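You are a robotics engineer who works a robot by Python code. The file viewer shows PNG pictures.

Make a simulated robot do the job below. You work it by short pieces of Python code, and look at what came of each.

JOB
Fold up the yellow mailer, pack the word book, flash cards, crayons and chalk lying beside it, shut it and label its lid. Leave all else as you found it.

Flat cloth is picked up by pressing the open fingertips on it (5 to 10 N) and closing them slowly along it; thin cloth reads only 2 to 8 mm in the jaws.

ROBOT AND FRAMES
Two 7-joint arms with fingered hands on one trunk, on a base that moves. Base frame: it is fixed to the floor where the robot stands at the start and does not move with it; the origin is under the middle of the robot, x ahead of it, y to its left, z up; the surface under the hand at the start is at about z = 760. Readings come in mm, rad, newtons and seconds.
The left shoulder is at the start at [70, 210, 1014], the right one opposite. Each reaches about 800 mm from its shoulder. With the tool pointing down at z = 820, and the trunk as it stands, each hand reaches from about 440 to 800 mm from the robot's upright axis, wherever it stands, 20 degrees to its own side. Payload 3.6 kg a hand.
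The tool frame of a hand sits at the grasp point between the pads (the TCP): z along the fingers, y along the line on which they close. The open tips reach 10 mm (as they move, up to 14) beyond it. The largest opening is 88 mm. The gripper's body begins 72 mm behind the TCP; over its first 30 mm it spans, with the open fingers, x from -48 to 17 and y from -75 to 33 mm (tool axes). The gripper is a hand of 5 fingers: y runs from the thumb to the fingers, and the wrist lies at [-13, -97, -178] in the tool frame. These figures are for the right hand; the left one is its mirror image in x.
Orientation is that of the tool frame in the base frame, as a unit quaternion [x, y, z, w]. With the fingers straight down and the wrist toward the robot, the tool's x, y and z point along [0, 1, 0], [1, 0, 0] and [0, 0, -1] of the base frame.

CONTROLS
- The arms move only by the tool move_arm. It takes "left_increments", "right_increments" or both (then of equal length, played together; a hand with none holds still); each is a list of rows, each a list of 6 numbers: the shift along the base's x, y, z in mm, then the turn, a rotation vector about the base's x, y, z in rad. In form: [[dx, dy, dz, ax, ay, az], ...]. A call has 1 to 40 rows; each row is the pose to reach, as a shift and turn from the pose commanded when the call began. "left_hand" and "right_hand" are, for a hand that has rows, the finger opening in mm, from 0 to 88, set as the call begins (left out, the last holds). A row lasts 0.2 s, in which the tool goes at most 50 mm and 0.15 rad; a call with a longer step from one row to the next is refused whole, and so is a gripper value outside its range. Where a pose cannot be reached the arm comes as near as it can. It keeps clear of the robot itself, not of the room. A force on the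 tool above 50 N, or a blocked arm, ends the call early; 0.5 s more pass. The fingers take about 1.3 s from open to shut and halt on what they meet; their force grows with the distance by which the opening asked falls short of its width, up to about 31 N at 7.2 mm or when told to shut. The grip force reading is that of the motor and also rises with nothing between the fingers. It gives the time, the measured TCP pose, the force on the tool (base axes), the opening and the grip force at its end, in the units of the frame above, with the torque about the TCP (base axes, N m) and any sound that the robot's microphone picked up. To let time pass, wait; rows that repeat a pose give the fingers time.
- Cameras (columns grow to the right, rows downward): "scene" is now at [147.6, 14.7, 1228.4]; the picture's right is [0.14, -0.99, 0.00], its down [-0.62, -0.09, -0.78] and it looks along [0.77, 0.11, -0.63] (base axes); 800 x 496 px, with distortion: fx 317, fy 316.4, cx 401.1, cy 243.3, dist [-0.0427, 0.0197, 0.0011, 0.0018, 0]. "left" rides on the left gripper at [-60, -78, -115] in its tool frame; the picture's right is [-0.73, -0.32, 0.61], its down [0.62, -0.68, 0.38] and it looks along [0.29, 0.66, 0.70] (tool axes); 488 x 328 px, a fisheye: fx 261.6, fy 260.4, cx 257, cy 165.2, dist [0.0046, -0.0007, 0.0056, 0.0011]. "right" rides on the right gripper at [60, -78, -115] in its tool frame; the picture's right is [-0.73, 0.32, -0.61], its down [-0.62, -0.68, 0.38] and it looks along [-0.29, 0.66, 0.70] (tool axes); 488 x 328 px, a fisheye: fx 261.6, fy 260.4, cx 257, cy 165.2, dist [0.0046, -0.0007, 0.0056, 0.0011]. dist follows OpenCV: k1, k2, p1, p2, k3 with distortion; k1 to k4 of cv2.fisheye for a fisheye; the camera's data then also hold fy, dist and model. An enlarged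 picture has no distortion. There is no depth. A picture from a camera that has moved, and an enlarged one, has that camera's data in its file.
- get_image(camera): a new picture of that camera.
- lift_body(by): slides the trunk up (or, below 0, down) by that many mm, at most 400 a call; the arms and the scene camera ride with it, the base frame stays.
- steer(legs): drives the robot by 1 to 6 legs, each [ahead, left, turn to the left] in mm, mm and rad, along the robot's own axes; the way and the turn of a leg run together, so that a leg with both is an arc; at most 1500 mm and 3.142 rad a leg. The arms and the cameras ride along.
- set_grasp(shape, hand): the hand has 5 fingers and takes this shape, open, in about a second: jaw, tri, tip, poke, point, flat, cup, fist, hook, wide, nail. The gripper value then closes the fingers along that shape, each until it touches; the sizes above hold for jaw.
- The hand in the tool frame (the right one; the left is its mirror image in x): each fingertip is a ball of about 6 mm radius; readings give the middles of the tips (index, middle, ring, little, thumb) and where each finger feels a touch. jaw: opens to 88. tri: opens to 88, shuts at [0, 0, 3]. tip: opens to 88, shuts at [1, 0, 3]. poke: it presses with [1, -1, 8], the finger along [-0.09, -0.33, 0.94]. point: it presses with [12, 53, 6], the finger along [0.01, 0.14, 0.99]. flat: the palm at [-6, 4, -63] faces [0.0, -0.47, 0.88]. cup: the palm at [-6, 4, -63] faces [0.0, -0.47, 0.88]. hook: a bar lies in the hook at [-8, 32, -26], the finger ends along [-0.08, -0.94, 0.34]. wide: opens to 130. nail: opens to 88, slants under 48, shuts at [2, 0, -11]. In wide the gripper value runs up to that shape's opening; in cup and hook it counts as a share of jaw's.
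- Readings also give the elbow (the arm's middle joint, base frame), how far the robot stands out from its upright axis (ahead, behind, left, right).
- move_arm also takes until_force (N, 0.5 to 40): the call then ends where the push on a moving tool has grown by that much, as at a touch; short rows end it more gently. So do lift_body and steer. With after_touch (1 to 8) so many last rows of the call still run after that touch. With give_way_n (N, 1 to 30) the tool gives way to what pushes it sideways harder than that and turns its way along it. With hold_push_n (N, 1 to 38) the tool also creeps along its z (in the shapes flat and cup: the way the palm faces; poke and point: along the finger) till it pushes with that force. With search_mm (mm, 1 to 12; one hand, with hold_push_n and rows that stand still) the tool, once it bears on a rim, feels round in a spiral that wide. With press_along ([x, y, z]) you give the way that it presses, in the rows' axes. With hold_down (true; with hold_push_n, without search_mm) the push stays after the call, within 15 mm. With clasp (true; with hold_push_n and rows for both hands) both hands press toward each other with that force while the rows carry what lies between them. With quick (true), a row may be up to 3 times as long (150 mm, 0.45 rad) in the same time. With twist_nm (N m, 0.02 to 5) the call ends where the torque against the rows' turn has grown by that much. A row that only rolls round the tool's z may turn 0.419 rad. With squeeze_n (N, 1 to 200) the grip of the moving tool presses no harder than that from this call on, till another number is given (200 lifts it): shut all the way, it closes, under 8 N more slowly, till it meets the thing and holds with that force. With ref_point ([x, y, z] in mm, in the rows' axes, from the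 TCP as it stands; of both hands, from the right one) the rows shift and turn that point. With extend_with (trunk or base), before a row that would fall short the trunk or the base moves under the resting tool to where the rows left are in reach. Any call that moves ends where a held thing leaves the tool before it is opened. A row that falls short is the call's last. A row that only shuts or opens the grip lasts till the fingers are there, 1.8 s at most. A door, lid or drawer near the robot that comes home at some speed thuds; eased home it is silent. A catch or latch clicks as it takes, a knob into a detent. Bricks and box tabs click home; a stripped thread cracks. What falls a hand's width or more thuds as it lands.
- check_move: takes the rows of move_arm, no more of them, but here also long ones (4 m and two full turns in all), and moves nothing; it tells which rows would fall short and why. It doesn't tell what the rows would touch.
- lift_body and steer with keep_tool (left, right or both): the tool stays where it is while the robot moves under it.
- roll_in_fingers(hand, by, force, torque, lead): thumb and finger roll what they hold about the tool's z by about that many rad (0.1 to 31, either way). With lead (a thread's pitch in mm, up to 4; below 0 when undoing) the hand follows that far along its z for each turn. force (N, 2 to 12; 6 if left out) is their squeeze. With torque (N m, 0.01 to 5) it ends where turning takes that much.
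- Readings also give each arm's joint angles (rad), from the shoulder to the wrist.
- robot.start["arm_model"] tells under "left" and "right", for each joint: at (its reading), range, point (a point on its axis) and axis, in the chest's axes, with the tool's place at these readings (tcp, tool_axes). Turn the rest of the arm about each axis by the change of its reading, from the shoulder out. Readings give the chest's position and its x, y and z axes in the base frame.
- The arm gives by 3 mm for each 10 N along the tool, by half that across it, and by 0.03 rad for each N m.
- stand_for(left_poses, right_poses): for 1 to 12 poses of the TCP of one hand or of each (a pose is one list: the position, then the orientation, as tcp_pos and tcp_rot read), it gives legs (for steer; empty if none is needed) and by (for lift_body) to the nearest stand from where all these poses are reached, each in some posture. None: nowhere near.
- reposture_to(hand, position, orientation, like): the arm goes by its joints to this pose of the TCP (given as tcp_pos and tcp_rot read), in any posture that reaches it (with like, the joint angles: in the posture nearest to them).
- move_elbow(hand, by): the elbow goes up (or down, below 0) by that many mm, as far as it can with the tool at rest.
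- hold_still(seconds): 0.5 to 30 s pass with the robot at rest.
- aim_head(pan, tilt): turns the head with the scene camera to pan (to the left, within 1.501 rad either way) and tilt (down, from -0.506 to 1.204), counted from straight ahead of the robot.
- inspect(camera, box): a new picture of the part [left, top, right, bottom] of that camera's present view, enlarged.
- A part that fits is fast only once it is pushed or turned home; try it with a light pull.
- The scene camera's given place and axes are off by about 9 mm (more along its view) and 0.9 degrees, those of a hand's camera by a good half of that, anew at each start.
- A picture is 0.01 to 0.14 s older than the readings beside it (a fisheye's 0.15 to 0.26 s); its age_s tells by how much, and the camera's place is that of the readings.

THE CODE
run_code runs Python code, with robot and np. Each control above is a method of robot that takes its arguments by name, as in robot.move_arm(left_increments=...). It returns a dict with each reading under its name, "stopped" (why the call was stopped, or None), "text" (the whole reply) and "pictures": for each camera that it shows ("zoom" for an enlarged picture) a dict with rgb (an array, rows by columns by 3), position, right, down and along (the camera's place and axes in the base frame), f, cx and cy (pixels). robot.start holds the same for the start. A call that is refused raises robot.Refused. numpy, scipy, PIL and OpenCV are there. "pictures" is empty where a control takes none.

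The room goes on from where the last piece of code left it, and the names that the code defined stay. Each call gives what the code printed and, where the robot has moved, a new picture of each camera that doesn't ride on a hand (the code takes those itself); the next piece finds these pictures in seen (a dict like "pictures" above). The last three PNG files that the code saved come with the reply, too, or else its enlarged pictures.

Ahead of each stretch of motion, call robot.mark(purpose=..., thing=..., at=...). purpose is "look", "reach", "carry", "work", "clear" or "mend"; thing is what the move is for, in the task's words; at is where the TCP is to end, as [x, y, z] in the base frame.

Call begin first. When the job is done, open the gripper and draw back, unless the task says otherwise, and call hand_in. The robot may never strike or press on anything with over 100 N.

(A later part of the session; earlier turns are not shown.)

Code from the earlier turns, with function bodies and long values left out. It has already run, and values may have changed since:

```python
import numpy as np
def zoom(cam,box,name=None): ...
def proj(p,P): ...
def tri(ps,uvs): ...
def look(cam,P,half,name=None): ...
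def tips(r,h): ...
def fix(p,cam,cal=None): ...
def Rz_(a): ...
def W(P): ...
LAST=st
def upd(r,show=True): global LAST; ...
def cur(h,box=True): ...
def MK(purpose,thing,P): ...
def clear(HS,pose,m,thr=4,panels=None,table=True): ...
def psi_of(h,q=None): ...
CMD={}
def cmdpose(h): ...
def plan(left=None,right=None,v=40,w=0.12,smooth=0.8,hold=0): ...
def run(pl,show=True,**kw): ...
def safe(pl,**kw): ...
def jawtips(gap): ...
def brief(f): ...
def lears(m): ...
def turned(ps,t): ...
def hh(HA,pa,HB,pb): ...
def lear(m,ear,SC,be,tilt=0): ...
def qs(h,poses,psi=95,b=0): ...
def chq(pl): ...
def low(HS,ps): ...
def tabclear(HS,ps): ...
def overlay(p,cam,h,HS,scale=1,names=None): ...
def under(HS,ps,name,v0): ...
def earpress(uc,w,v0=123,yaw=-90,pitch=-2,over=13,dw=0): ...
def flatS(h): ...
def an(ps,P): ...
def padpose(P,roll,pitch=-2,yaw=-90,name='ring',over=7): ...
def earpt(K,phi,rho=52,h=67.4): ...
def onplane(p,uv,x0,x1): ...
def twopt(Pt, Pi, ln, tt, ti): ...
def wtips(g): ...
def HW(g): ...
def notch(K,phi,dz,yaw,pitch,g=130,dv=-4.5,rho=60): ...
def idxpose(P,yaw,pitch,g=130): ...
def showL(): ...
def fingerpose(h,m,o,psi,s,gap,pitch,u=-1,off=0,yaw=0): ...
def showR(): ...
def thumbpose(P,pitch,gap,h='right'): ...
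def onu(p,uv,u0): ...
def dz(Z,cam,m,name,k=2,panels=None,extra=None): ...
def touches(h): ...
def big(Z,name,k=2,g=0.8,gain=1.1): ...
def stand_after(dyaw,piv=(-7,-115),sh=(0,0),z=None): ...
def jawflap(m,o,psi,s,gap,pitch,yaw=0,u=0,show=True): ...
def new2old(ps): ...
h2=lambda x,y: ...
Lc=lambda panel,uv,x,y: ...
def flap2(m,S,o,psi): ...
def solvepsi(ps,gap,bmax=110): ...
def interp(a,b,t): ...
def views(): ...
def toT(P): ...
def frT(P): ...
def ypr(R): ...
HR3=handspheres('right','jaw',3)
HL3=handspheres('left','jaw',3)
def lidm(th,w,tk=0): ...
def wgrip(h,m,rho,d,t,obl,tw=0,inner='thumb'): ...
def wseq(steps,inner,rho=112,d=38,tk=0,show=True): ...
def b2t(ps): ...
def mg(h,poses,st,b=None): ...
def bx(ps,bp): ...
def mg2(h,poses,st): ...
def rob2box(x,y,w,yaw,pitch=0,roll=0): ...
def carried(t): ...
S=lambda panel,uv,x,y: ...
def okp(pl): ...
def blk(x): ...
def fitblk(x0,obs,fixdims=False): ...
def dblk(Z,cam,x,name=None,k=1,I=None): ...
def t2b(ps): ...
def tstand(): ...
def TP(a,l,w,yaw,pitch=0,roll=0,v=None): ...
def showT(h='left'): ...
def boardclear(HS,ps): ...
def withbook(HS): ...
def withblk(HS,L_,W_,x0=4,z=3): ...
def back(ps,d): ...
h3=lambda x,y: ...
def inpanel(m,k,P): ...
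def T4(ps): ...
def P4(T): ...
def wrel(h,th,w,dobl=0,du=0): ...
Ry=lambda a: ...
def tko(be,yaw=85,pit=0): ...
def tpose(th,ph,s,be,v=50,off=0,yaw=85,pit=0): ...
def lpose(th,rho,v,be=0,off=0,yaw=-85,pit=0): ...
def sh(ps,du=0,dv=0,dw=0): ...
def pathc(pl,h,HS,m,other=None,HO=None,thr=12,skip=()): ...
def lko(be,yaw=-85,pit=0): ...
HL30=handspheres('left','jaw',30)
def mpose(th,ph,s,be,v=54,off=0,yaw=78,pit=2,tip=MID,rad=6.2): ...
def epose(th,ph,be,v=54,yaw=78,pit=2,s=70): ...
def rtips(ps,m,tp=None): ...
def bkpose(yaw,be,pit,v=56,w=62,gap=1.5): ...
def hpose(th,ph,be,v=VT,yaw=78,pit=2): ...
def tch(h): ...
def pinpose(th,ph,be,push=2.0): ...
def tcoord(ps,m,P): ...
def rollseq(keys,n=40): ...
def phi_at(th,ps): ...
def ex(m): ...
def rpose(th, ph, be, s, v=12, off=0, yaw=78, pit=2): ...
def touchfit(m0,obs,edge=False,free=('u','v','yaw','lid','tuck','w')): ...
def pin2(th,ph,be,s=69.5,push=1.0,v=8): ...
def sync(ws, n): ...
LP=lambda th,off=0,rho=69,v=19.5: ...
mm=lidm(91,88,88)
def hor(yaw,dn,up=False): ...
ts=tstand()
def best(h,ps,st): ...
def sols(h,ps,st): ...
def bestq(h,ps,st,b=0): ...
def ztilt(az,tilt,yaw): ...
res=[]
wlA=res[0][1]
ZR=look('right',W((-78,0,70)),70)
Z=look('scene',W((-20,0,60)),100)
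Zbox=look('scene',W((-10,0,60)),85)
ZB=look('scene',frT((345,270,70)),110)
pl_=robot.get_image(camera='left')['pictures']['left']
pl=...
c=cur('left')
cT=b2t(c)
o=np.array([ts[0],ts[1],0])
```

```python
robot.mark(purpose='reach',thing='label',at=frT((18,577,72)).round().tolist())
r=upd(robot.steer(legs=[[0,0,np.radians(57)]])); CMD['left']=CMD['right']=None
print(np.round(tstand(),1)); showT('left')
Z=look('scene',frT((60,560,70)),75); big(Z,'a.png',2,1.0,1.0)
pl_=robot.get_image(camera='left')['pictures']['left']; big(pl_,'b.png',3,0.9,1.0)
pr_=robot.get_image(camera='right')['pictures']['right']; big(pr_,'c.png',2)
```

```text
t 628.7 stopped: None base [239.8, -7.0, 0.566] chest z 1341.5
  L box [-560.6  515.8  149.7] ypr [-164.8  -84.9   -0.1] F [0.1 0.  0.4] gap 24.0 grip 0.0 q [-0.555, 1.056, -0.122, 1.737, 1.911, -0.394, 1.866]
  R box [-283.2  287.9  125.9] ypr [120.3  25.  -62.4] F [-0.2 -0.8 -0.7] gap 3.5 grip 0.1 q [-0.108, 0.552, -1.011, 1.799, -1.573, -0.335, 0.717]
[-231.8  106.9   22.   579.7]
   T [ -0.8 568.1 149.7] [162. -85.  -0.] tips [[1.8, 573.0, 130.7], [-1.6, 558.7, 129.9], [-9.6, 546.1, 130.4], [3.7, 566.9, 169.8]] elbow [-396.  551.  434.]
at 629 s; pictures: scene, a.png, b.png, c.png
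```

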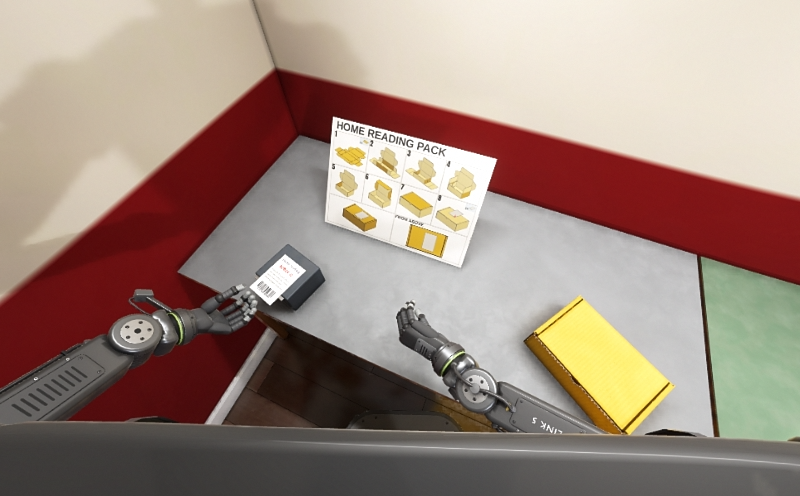

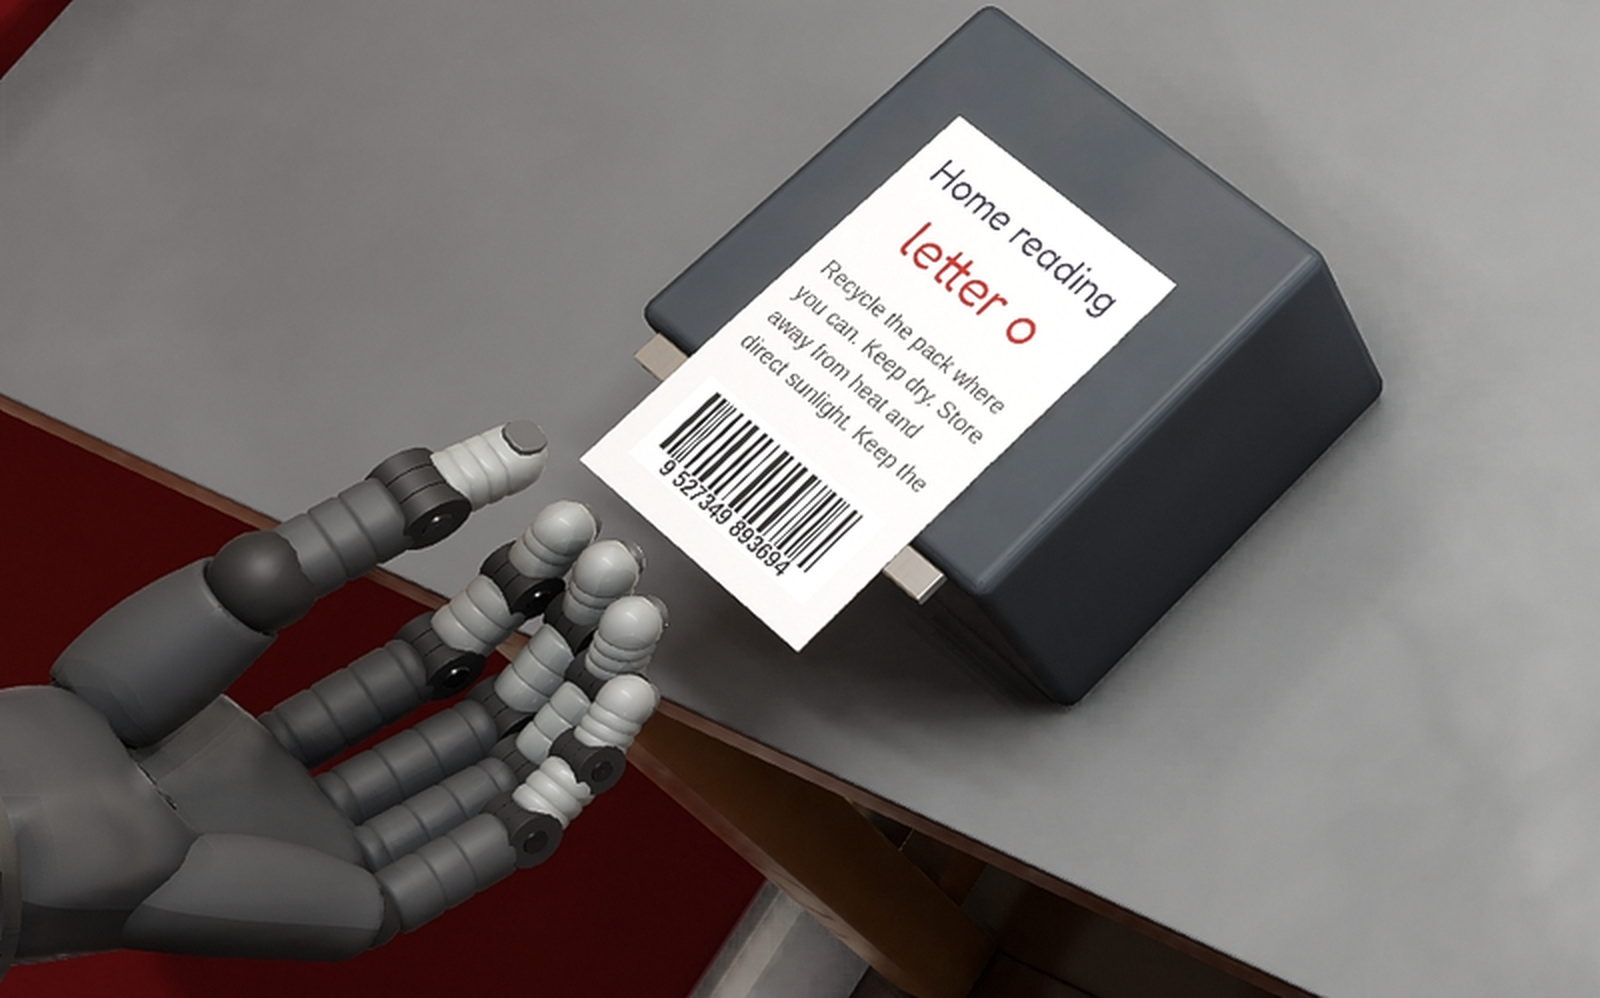

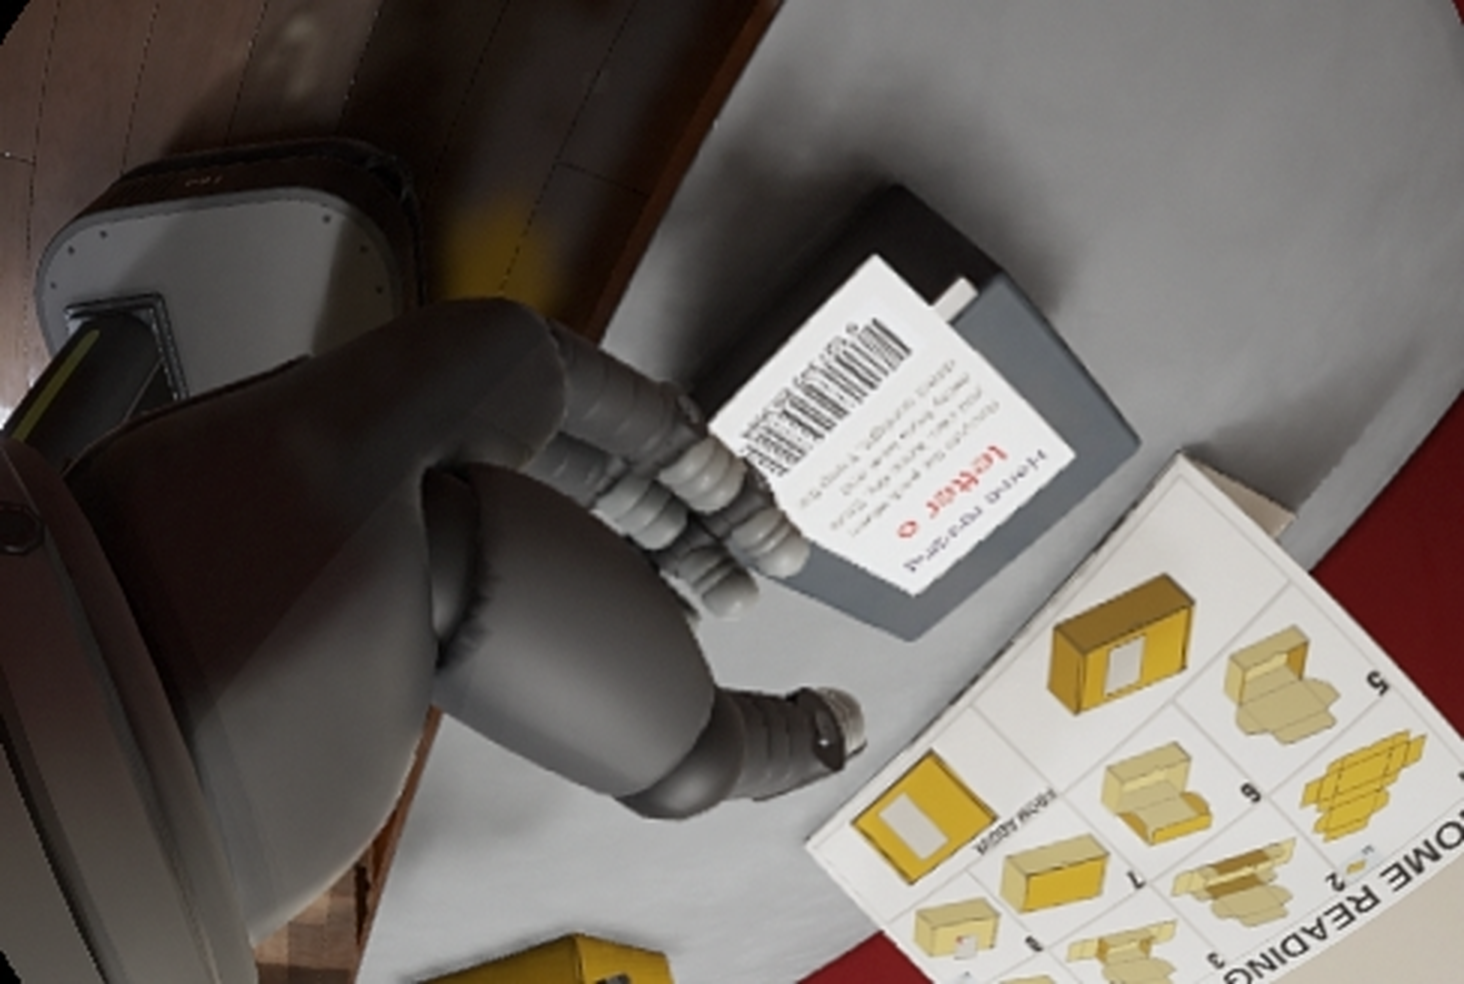

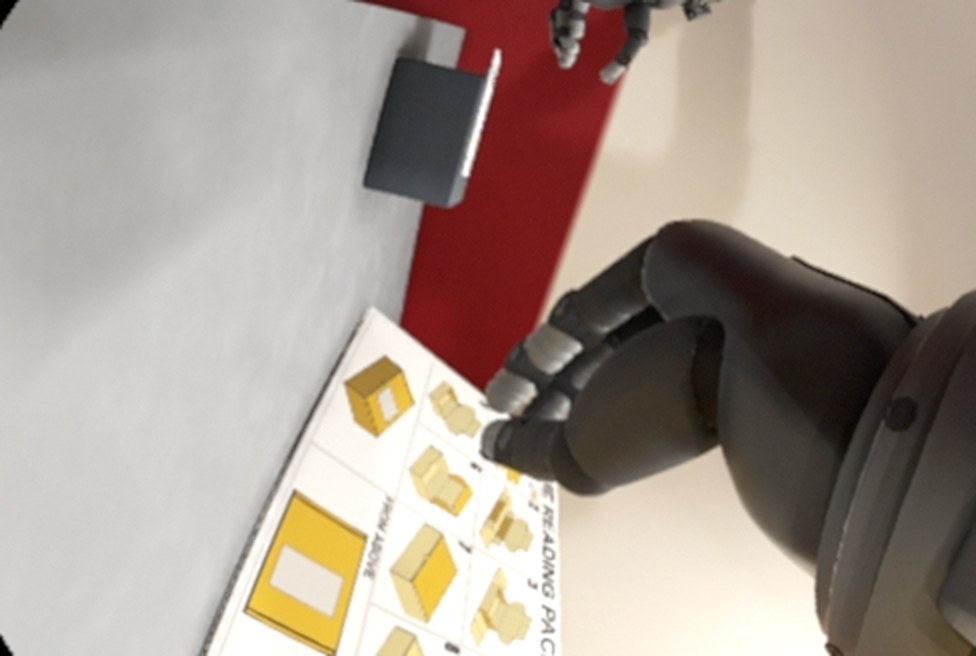

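```python
ZL=zoom('left',[225,60,385,220]); big(ZL,'a.png',2,1.0,1.0)
ZR=zoom('right',[180,10,290,120]); big(ZR,'b.png',2,0.9,1.0)
ZB=zoom('scene',[385,205,475,265]); big(ZB,'c.png',2,1.2,1.0)
```

```text
at 629 s; pictures: a.png, b.png, c.png
```

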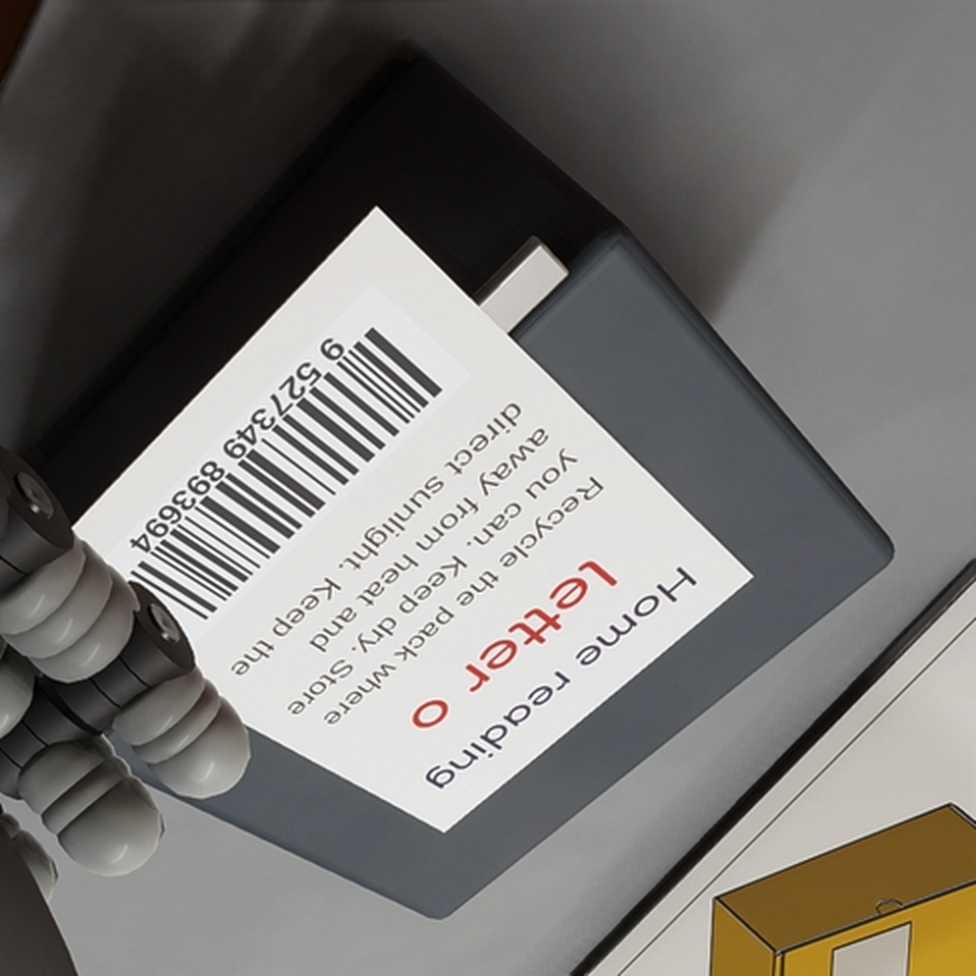

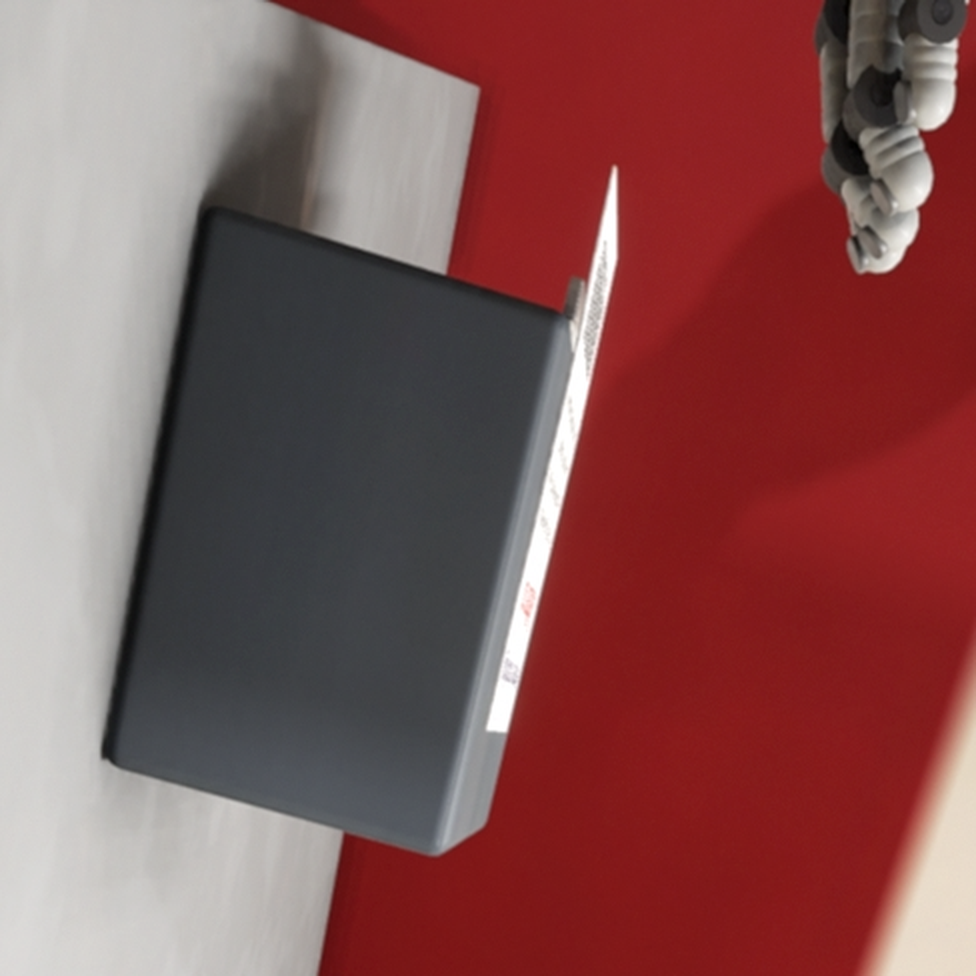

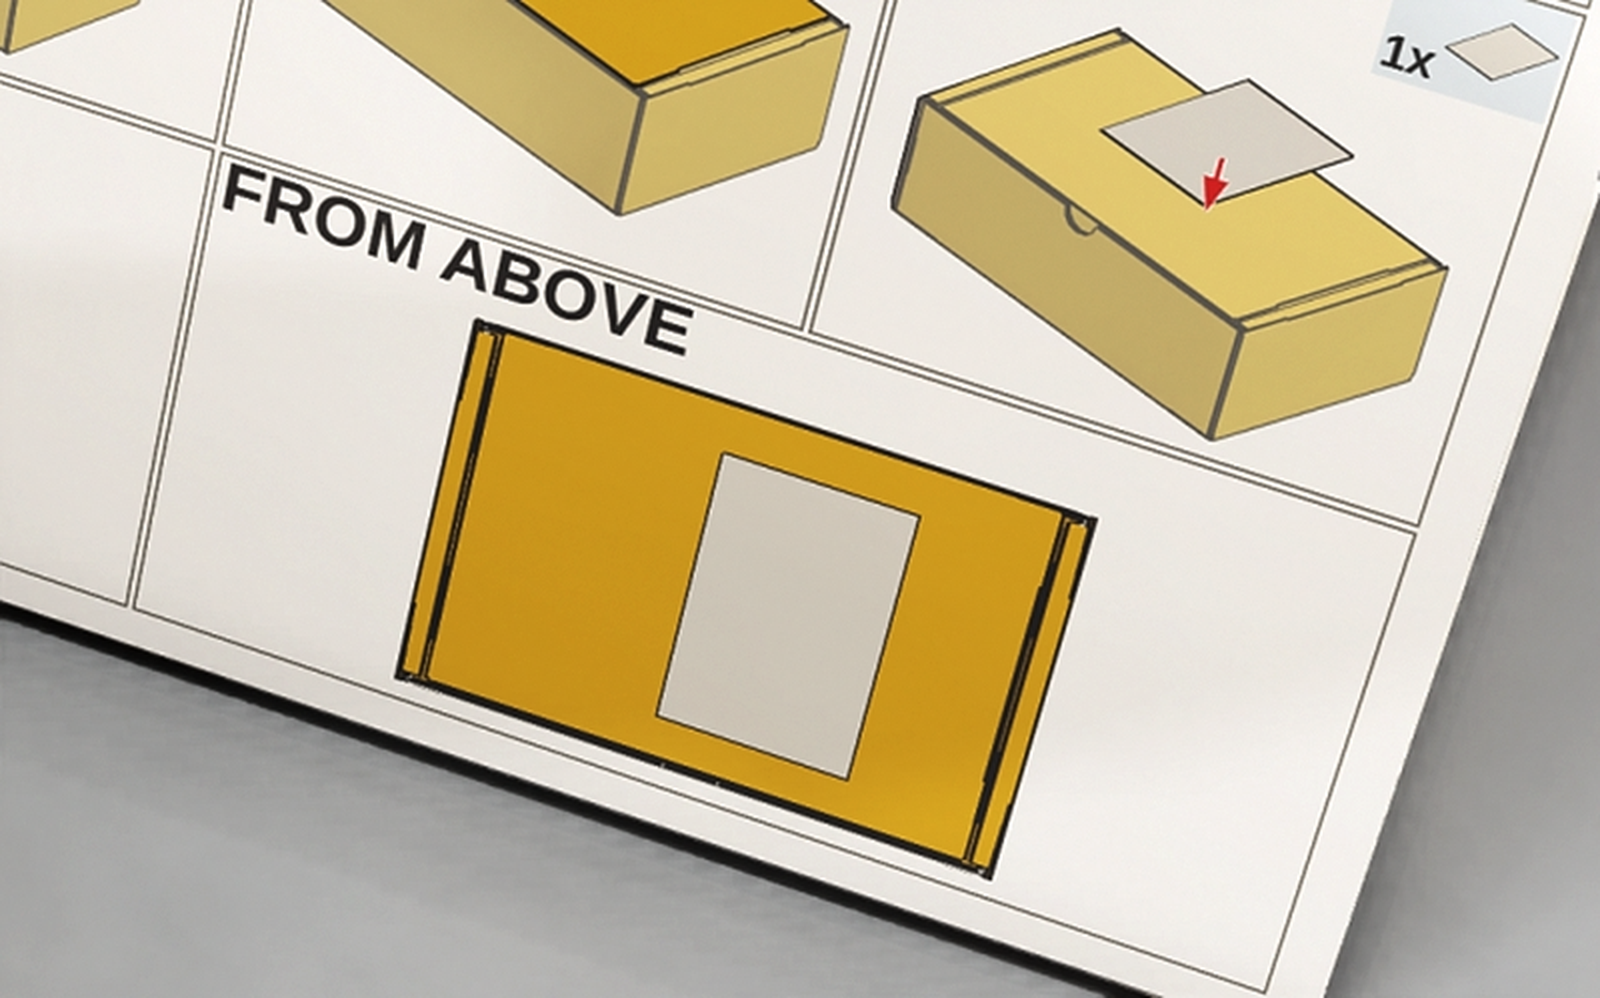

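```python
import cv2
Hh,_=cv2.findHomography(np.array([(476,320),(1097,519),(991,879),(396,677)],float),np.array([(78,120),(78,-120),(-78,-120),(-78,120)],float))
c=cv2.perspectiveTransform(np.array([[(722,453),(921,517),(848,780),(656,716)]],float),Hh)[0]; print(np.round(c,1),np.round(c.mean(0),1))
qs,ql,qr=fix(Z,'scene'),fix(ZL,'left'),fix(ZR,'right')
cor={'NL':([qs,ql,qr],[h2(580,459),h2(377,206),h2(617,258)]),'NR':([qs,qr],[h2(799,653),h2(615,165)]),'FL':([qs,ql,qr],[h2(960,116),h2(754,577),h2(509,731)]),'FR':([qs,ql,qr],[h2(1176,285),h2(443,832),h2(486,730)]),
     'barL':([qs,ql],[h2(635,358),h2(537,238)])}
LC={}
for k,(ps,uv) in cor.items():
    X,e=tri(ps,uv); LC[k]=toT(X); print(k,np.round(LC[k],1),np.round(e,1))
    if len(ps)==3:
        for i,j in((0,1),(1,2),(0,2)): X,e=tri([ps[i],ps[j]],[uv[i],uv[j]]); print('     ',i,j,np.round(toT(X),1),np.round(e,1))
print(np.linalg.norm(LC['FL']-LC['NL']),np.linalg.norm(LC['FR']-LC['NR']),np.linalg.norm(LC['FL']-LC['FR']),np.linalg.norm(LC['NL']-LC['NR']))
d=LC['FL']+LC['FR']-LC['NL']-LC['NR']; print('yaw',np.degrees(np.arctan2(d[1],d[0])))
# check of the cameras on the left fingertips
tp=tips(LAST,'left')
for nm,q in(('scene',qs),('right',qr),('left',ql)): print(nm,np.round((proj(q,tp)+0.5)*2-0.5).tolist())
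```

```text
[[ 56.9  18.3]
 [ 57.  -58.7]
 [-57.3 -58.5]
 [-57.6  18.1]] [ -0.2 -20.2]
NL [ 25.8 623.9  69.4] [4.6 4.  3.2]
      0 1 [ 29.5 625.4  60.6] [2. 2.]
      1 2 [ 23.  626.7  71.1] [1.9 1.9]
      0 2 [ 26.5 618.2  73.1] [2.2 2.2]
NR [  7.9 544.2  72.8] [1.5 1.5]
FL [137.6 596.1  70.2] [4.5 3.4 3.8]
      0 1 [143.  596.8  63.3] [0.2 0.2]
      1 2 [135.  599.1  71.6] [1.8 1.8]
      0 2 [136.3 590.1  74.1] [2.5 2.5]
FR [119. 521.  70.] [3.3 2.9 3.2]
      0 1 [122.4 520.5  65.2] [0.6 0.6]
      1 2 [117.  524.1  71.1] [1.7 1.7]
      0 2 [118.1 516.9  73.3] [1.9 1.9]
barL [ 57.1 631.5  58.6] [1.3 1.3]
115.26089700889085 113.58854692344913 77.34879372235498 81.74656091499995
yaw -12.89561192125422
scene [[562.0, 531.0], [610.0, 572.0], [635.0, 627.0], [635.0, 706.0], [510.0, 455.0]]
right [[887.0, 227.0], [893.0, 208.0], [912.0, 164.0], [930.0, 81.0], [1058.0, 291.0]]
left [[177.0, 783.0], [91.0, 857.0], [-17.0, 921.0], [-159.0, 946.0], [272.0, 1124.0]]
at 629 s; pictures: none, as the robot has not moved
```

```python
LY=-14.1; e1=np.array([np.cos(np.radians(LY)),np.sin(np.radians(LY)),0]); e2=np.array([-e1[1],e1[0],0]); NE=np.array([17.2,581.2,73.2])
def lab(al,lat=5,up=0,dn=4,v=None):
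    ps=t2b((NE+e1*al+e2*lat+[0,0,up],hor(LY,dn,True))); return ps if v is None else ps+(v,)
wl=[lab(-30,0,40),lab(-27,5,6),lab(-14,5,0,v=15)]
pl=plan(left=wl,v=30,smooth=0.6,hold=1)
print([np.round(b2t(x)[0]).tolist() for x in pl['left']])
MK('reach','label',lab(9)[0])
r=safe(pl); showT('left')
ZR=zoom('right',[190,0,290,100]); big(ZR,'b.png',2,0.9,1.0)
Z=look('scene',frT((40,575,70)),50); big(Z,'a.png',2,1.0,1.0)
ZL=zoom('left',[200,100,360,260]); big(ZL,'c.png',2,1.0,1.0)
tp=tips(LAST,'left')
for nm,q in(('scene',fix(Z,'scene')),('right',fix(ZR,'right')),('left',fix(ZL,'left'))): print(nm,np.round((proj(q,tp)+0.5)*2-0.5).tolist(),np.round((proj(q,np.array([frT(NE+e2*38),frT(NE-e2*38)]))+0.5)*2-0.5).tolist())
```

```text
[[-2.0, 570.0, 146.0], [-7.0, 580.0, 127.0], [-10.0, 589.0, 103.0], [-6.0, 592.0, 82.0], [3.0, 590.0, 74.0], [5.0, 589.0, 73.0], [5.0, 589.0, 73.0]]
t 630.8 stopped: None base [239.9, -7.0, 0.564] chest z 1341.2
  L box [-565.5  537.9   72.5] ypr [-161.1  -86.     0. ] F [-0.5 -0.8  0.4] gap 24.0 grip 0.1 q [-0.333, 0.777, -0.159, 1.368, 1.943, -0.539, 1.592]
  R box [-283.3  288.4  125.8] ypr [120.1  25.2 -62.3] F [-0.3 -0.   0.3] gap 3.5 grip 0.1 q [-0.108, 0.552, -1.011, 1.799, -1.573, -0.335, 0.719]
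  > left joints allow a turn about the tool's z of: [1.92, -1.047]
   T [  7.2 589.3  72.5] [166. -86.   0.] tips [[9.8, 594.3, 53.5], [7.4, 579.7, 52.8], [0.2, 566.7, 53.2], [11.4, 588.5, 92.7]] elbow [-364.  505.  358.]
scene [[720.0, 589.0], [790.0, 639.0], [831.0, 711.0], [840.0, 818.0], [652.0, 492.0]] [[608.0, 388.0], [937.0, 673.0]]
right [[503.0, 271.0], [496.0, 255.0], [500.0, 212.0], [500.0, 128.0], [677.0, 335.0]] [[581.0, 383.0], [580.0, 284.0]]
left [[346.0, 526.0], [257.0, 603.0], [145.0, 669.0], [-1.0, 695.0], [446.0, 878.0]] [[669.0, 545.0], [141.0, 940.0]]
at 631 s; pictures: scene, b.png, a.png, c.png
```

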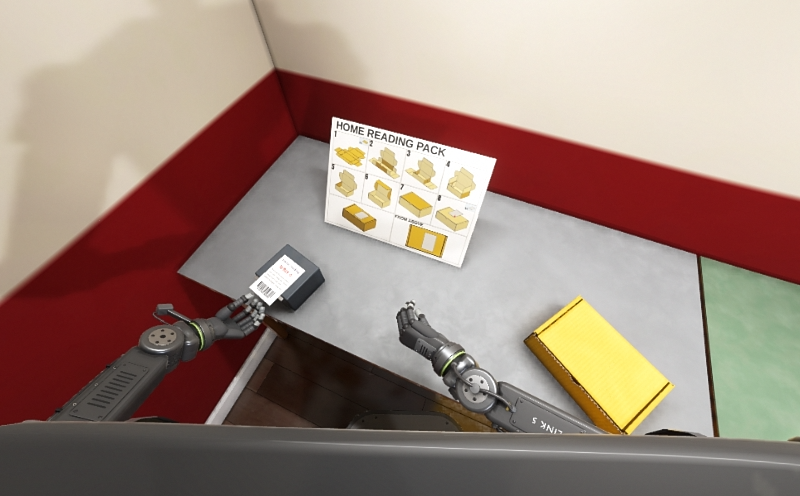

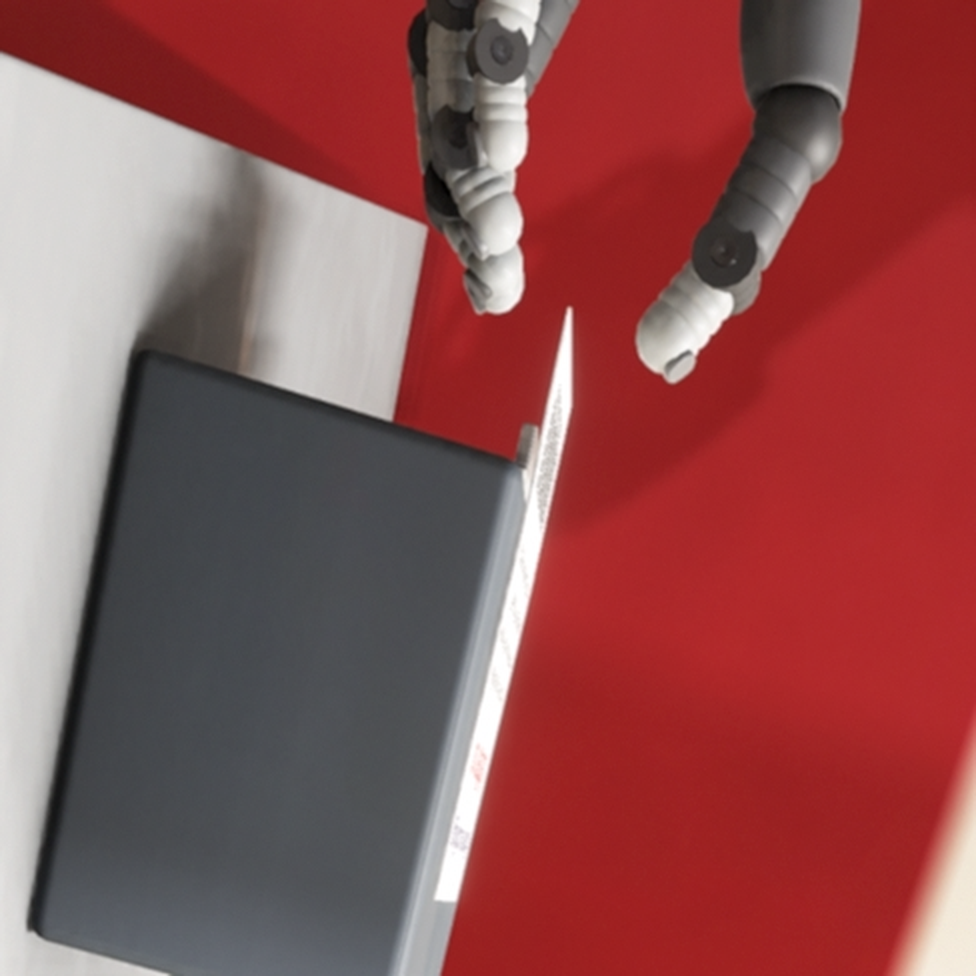

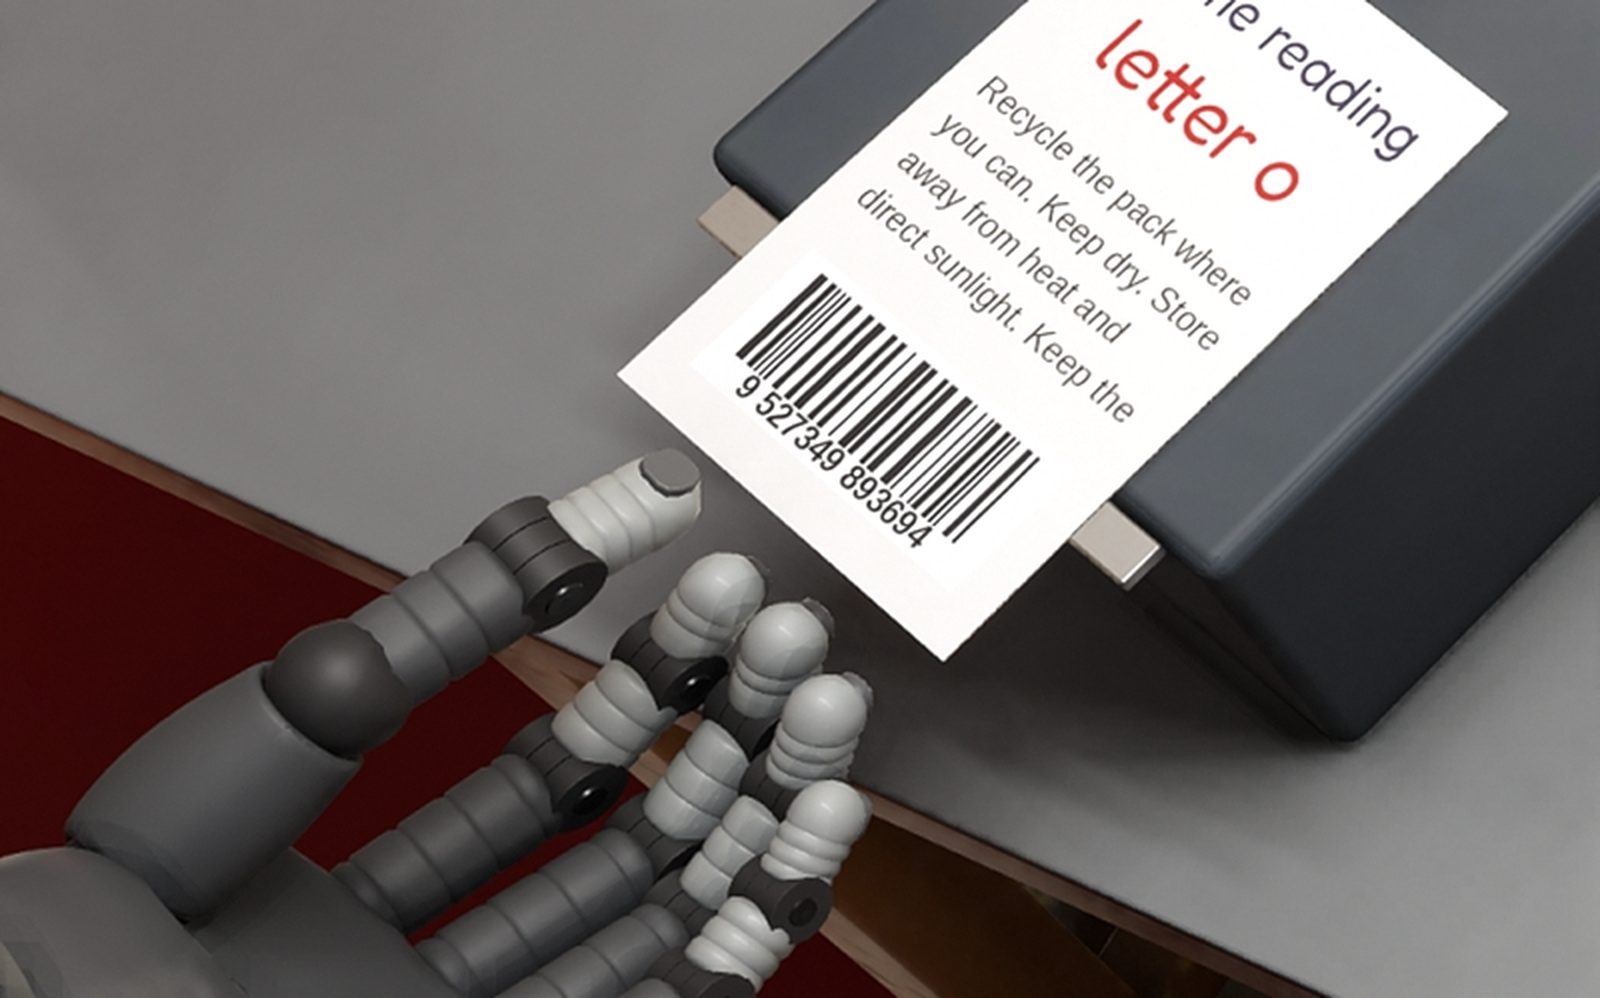

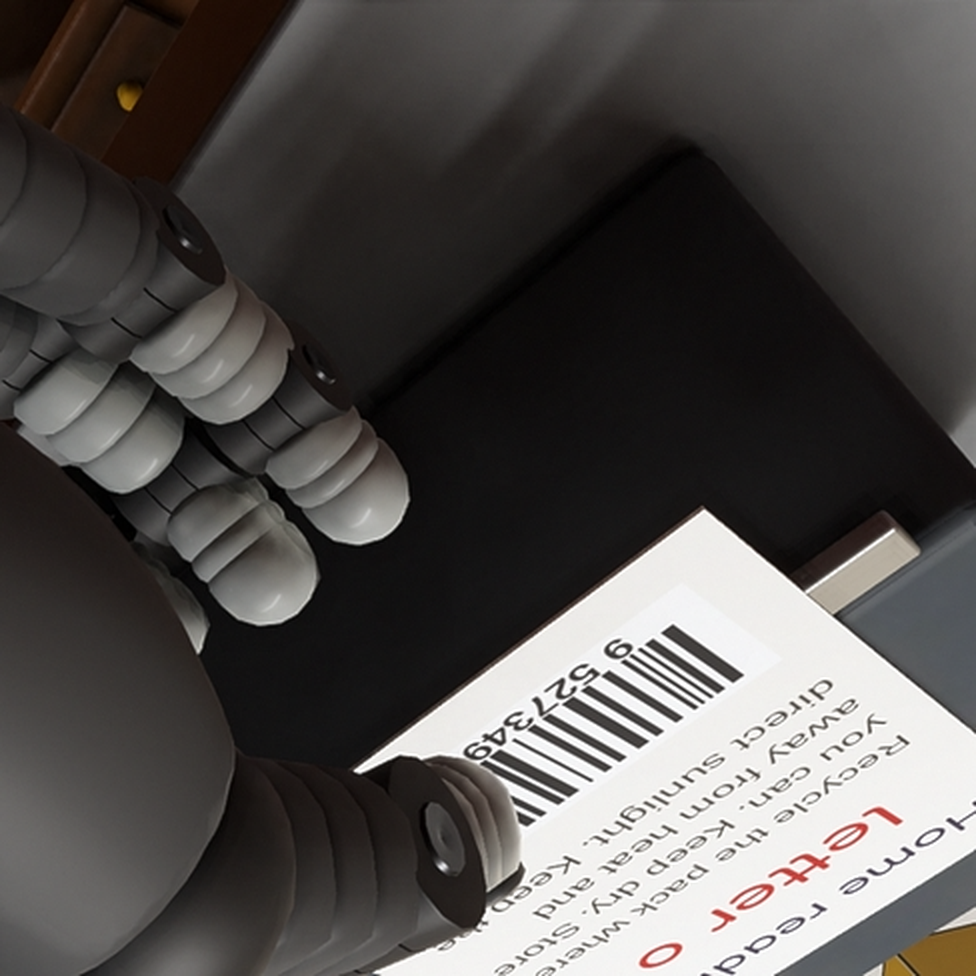

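```python
MK('reach','label',lab(11)[0])
r=safe(plan(left=[lab(11.5,5,-0.6)],v=12,smooth=0.5),left_hand=14); showT('left')
c=cmdpose('left')
r=run({'left':[c,c,c]},left_hand=0,squeeze_n=10); showT('left')
print(LAST['left_fingertips'])
ZR=zoom('right',[190,0,290,100]); big(ZR,'b.png',2,0.9,1.0)
Z=look('scene',frT((60,570,70)),60); big(Z,'a.png',2,1.0,1.0)
```

```text
t 632.0 stopped: None base [239.8, -7.0, 0.564] chest z 1341.2
  L box [-546.   541.6   72.6] ypr [-161.1  -86.     0.1] F [ 0.4  0.5 -0.1] gap 14.5 grip 0.0 q [-0.272, 0.775, -0.222, 1.372, 1.892, -0.506, 1.665]
  R box [-283.2  288.6  125.8] ypr [120.1  25.2 -62.3] F [0.8 0.4 0.1] gap 3.5 grip 0.1 q [-0.108, 0.552, -1.011, 1.799, -1.573, -0.335, 0.719]
  > left joints allow a turn about the tool's z of: [1.92, -1.047]
   T [ 25.5 581.7  72.6] [166. -86.   0.] tips [[28.7, 585.6, 59.0], [25.4, 573.0, 60.1], [19.0, 560.0, 59.2], [27.8, 582.1, 85.8]] elbow [-353.  510.  357.]
t 633.7 stopped: None base [239.9, -7.0, 0.564] chest z 1341.2
  L box [-545.9  541.6   72.7] ypr [-160.9  -86.     0. ] F [-0.1  0.2  0.4] gap 0.0 grip 9.7 q [-0.272, 0.777, -0.223, 1.372, 1.892, -0.506, 1.667]
  R box [-283.3  288.5  125.8] ypr [120.1  25.2 -62.3] F [ 0.7 -0.1 -0.4] gap 3.5 grip 0.0 q [-0.108, 0.552, -1.011, 1.799, -1.574, -0.335, 0.719]
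  > left_mean force: [0.15, 0.06, 0.21]
  > left_touch: [[-5.5, 0.2, 2.6], [8.6, 0.2, 2.1], -, -, [0.3, -0.9, 2.0]]
  > right_mean force: [0.07, -0.03, 0.04]
  > left joints allow a turn about the tool's z of: [1.92, -1.047]
   T [ 25.6 581.7  72.7] [166. -86.   0.] tips [[31.3, 584.8, 69.0], [26.2, 572.2, 68.8], [20.3, 559.3, 73.0], [28.2, 581.2, 77.3]] elbow [-353.  510.  357.]
[[-4.4, 3.4, 5.0], [9.1, 3.7, 3.1], [23.0, -0.3, 0.2], [35.9, 1.0, -9.9], [-0.2, -4.8, 2.3]]
at 634 s; pictures: scene, b.png, a.png
```

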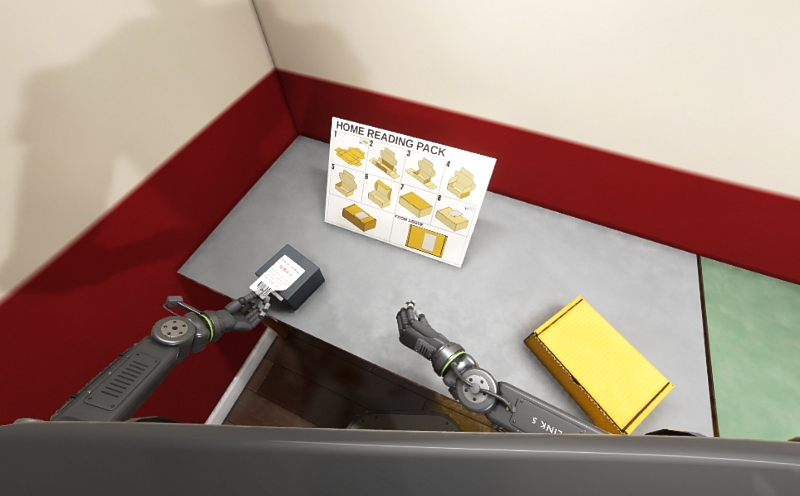

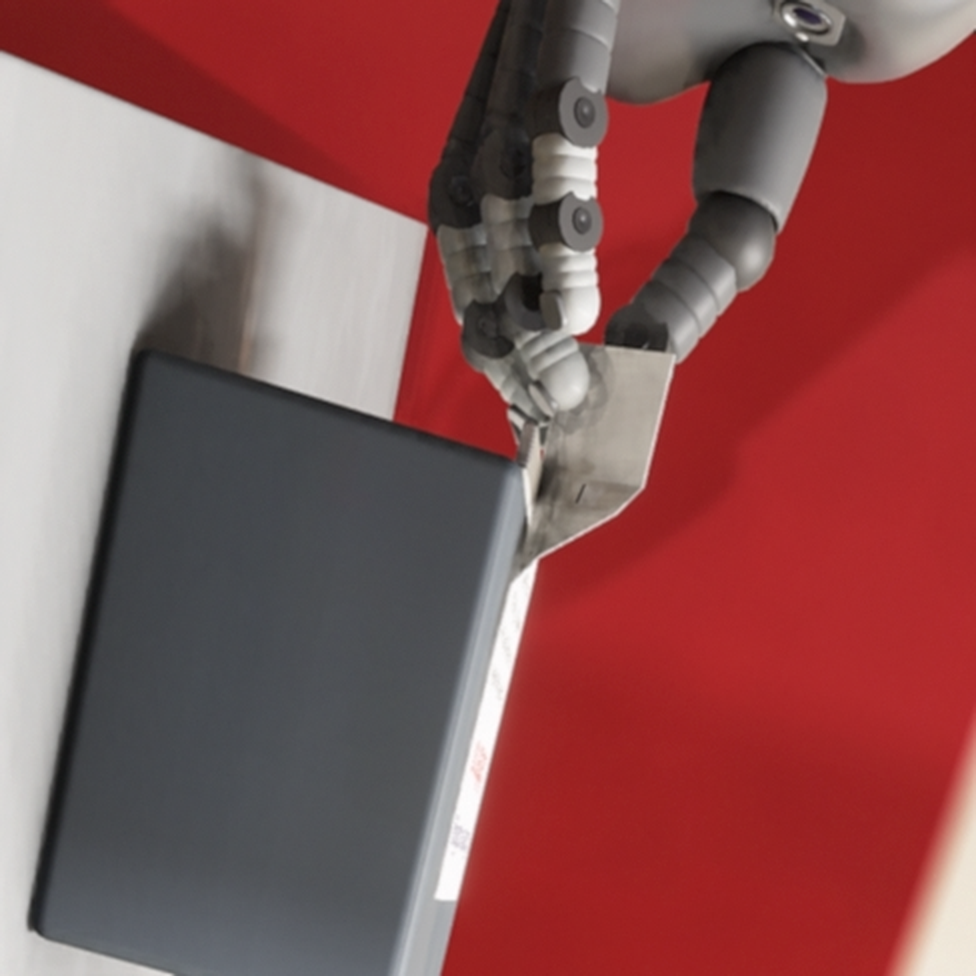

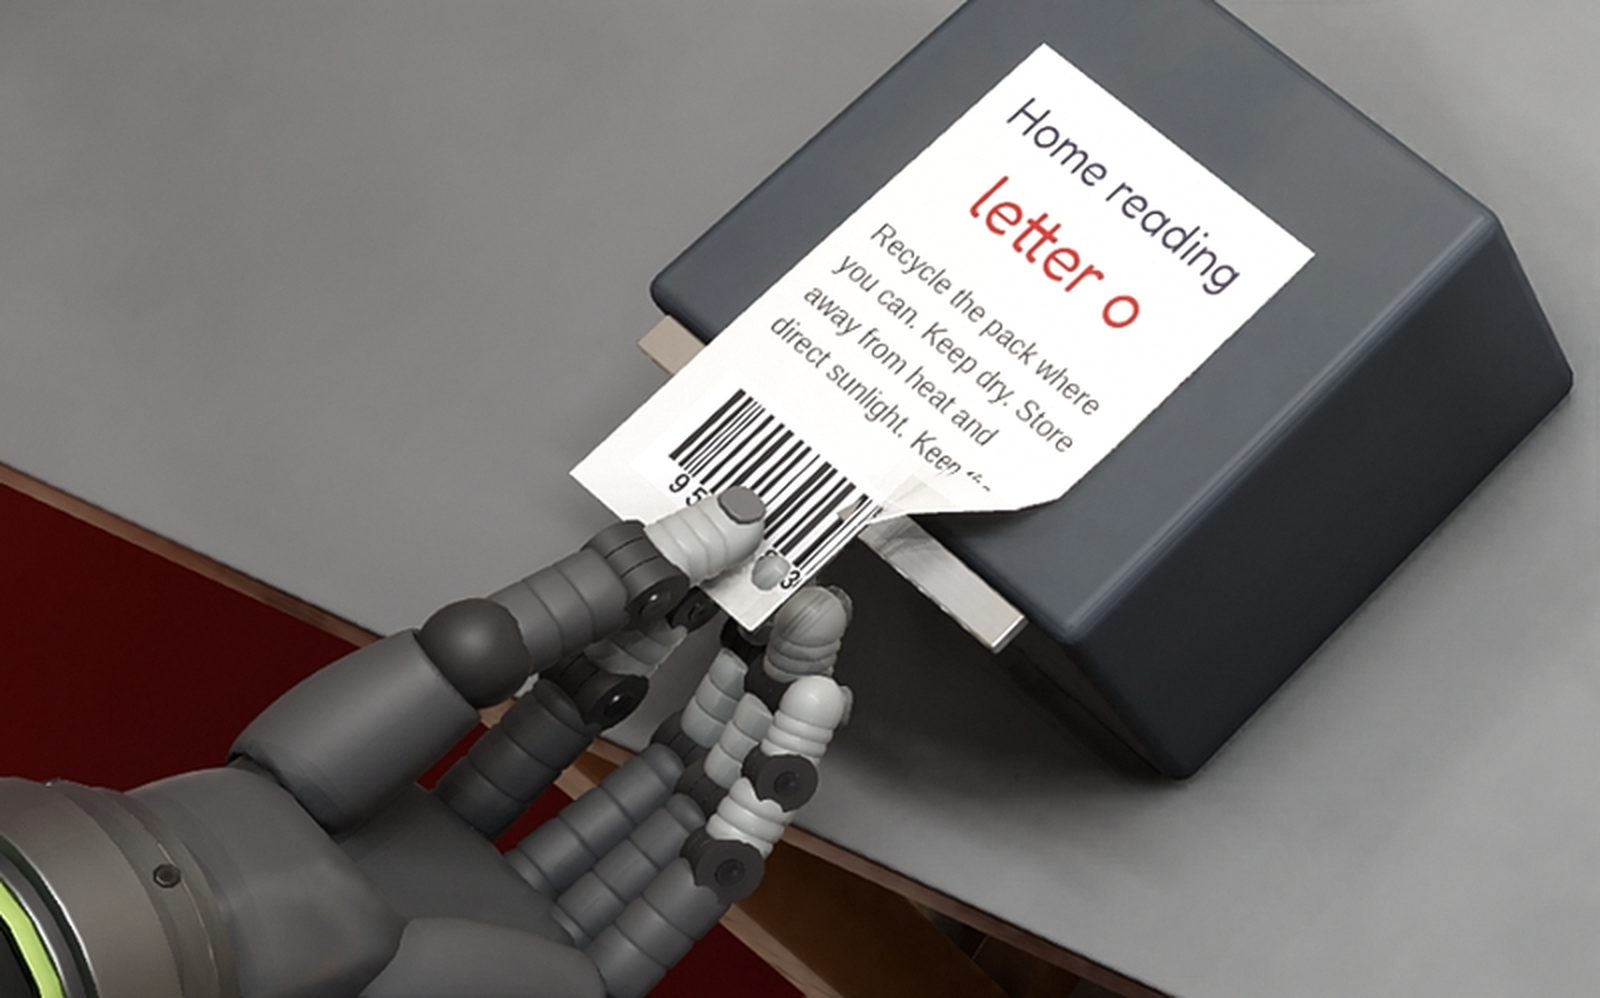

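```python
c=cmdpose('left'); MK('mend','label',lab(-12)[0])
pl={'left':[c,c,c,lab(8,5,-0.6),lab(0,5,0),lab(-9,5,1),lab(-13,5,2)]}
r=safe(pl,left_hand=18); showT('left')
ZR=zoom('right',[190,0,290,100]); big(ZR,'b.png',1,0.9,1.0)
Z=look('scene',frT((60,570,70)),60); big(Z,'a.png',2,1.0,1.0)
```

```text
t 636.4 stopped: None base [239.9, -7.0, 0.564] chest z 1341.2
  L box [-567.6  541.7   75.9] ypr [-160.6  -86.     0.1] F [0.3 0.4 0.4] gap 19.7 grip 0.0 q [-0.335, 0.785, -0.161, 1.381, 1.934, -0.531, 1.618]
  R box [-283.3  288.5  125.9] ypr [120.1  25.2 -62.3] F [-0.6  0.1  0. ] gap 3.5 grip 0.1 q [-0.108, 0.552, -1.011, 1.799, -1.574, -0.335, 0.719]
  > left joints allow a turn about the tool's z of: [1.92, -1.047]
   T [  7.5 593.6  75.9] [166. -86.   0.] tips [[10.7, 598.7, 60.4], [7.6, 583.5, 61.4], [0.8, 571.4, 61.4], [10.9, 592.9, 91.2]] elbow [-365.  508.  363.]
at 636 s; pictures: scene, b.png, a.png
```

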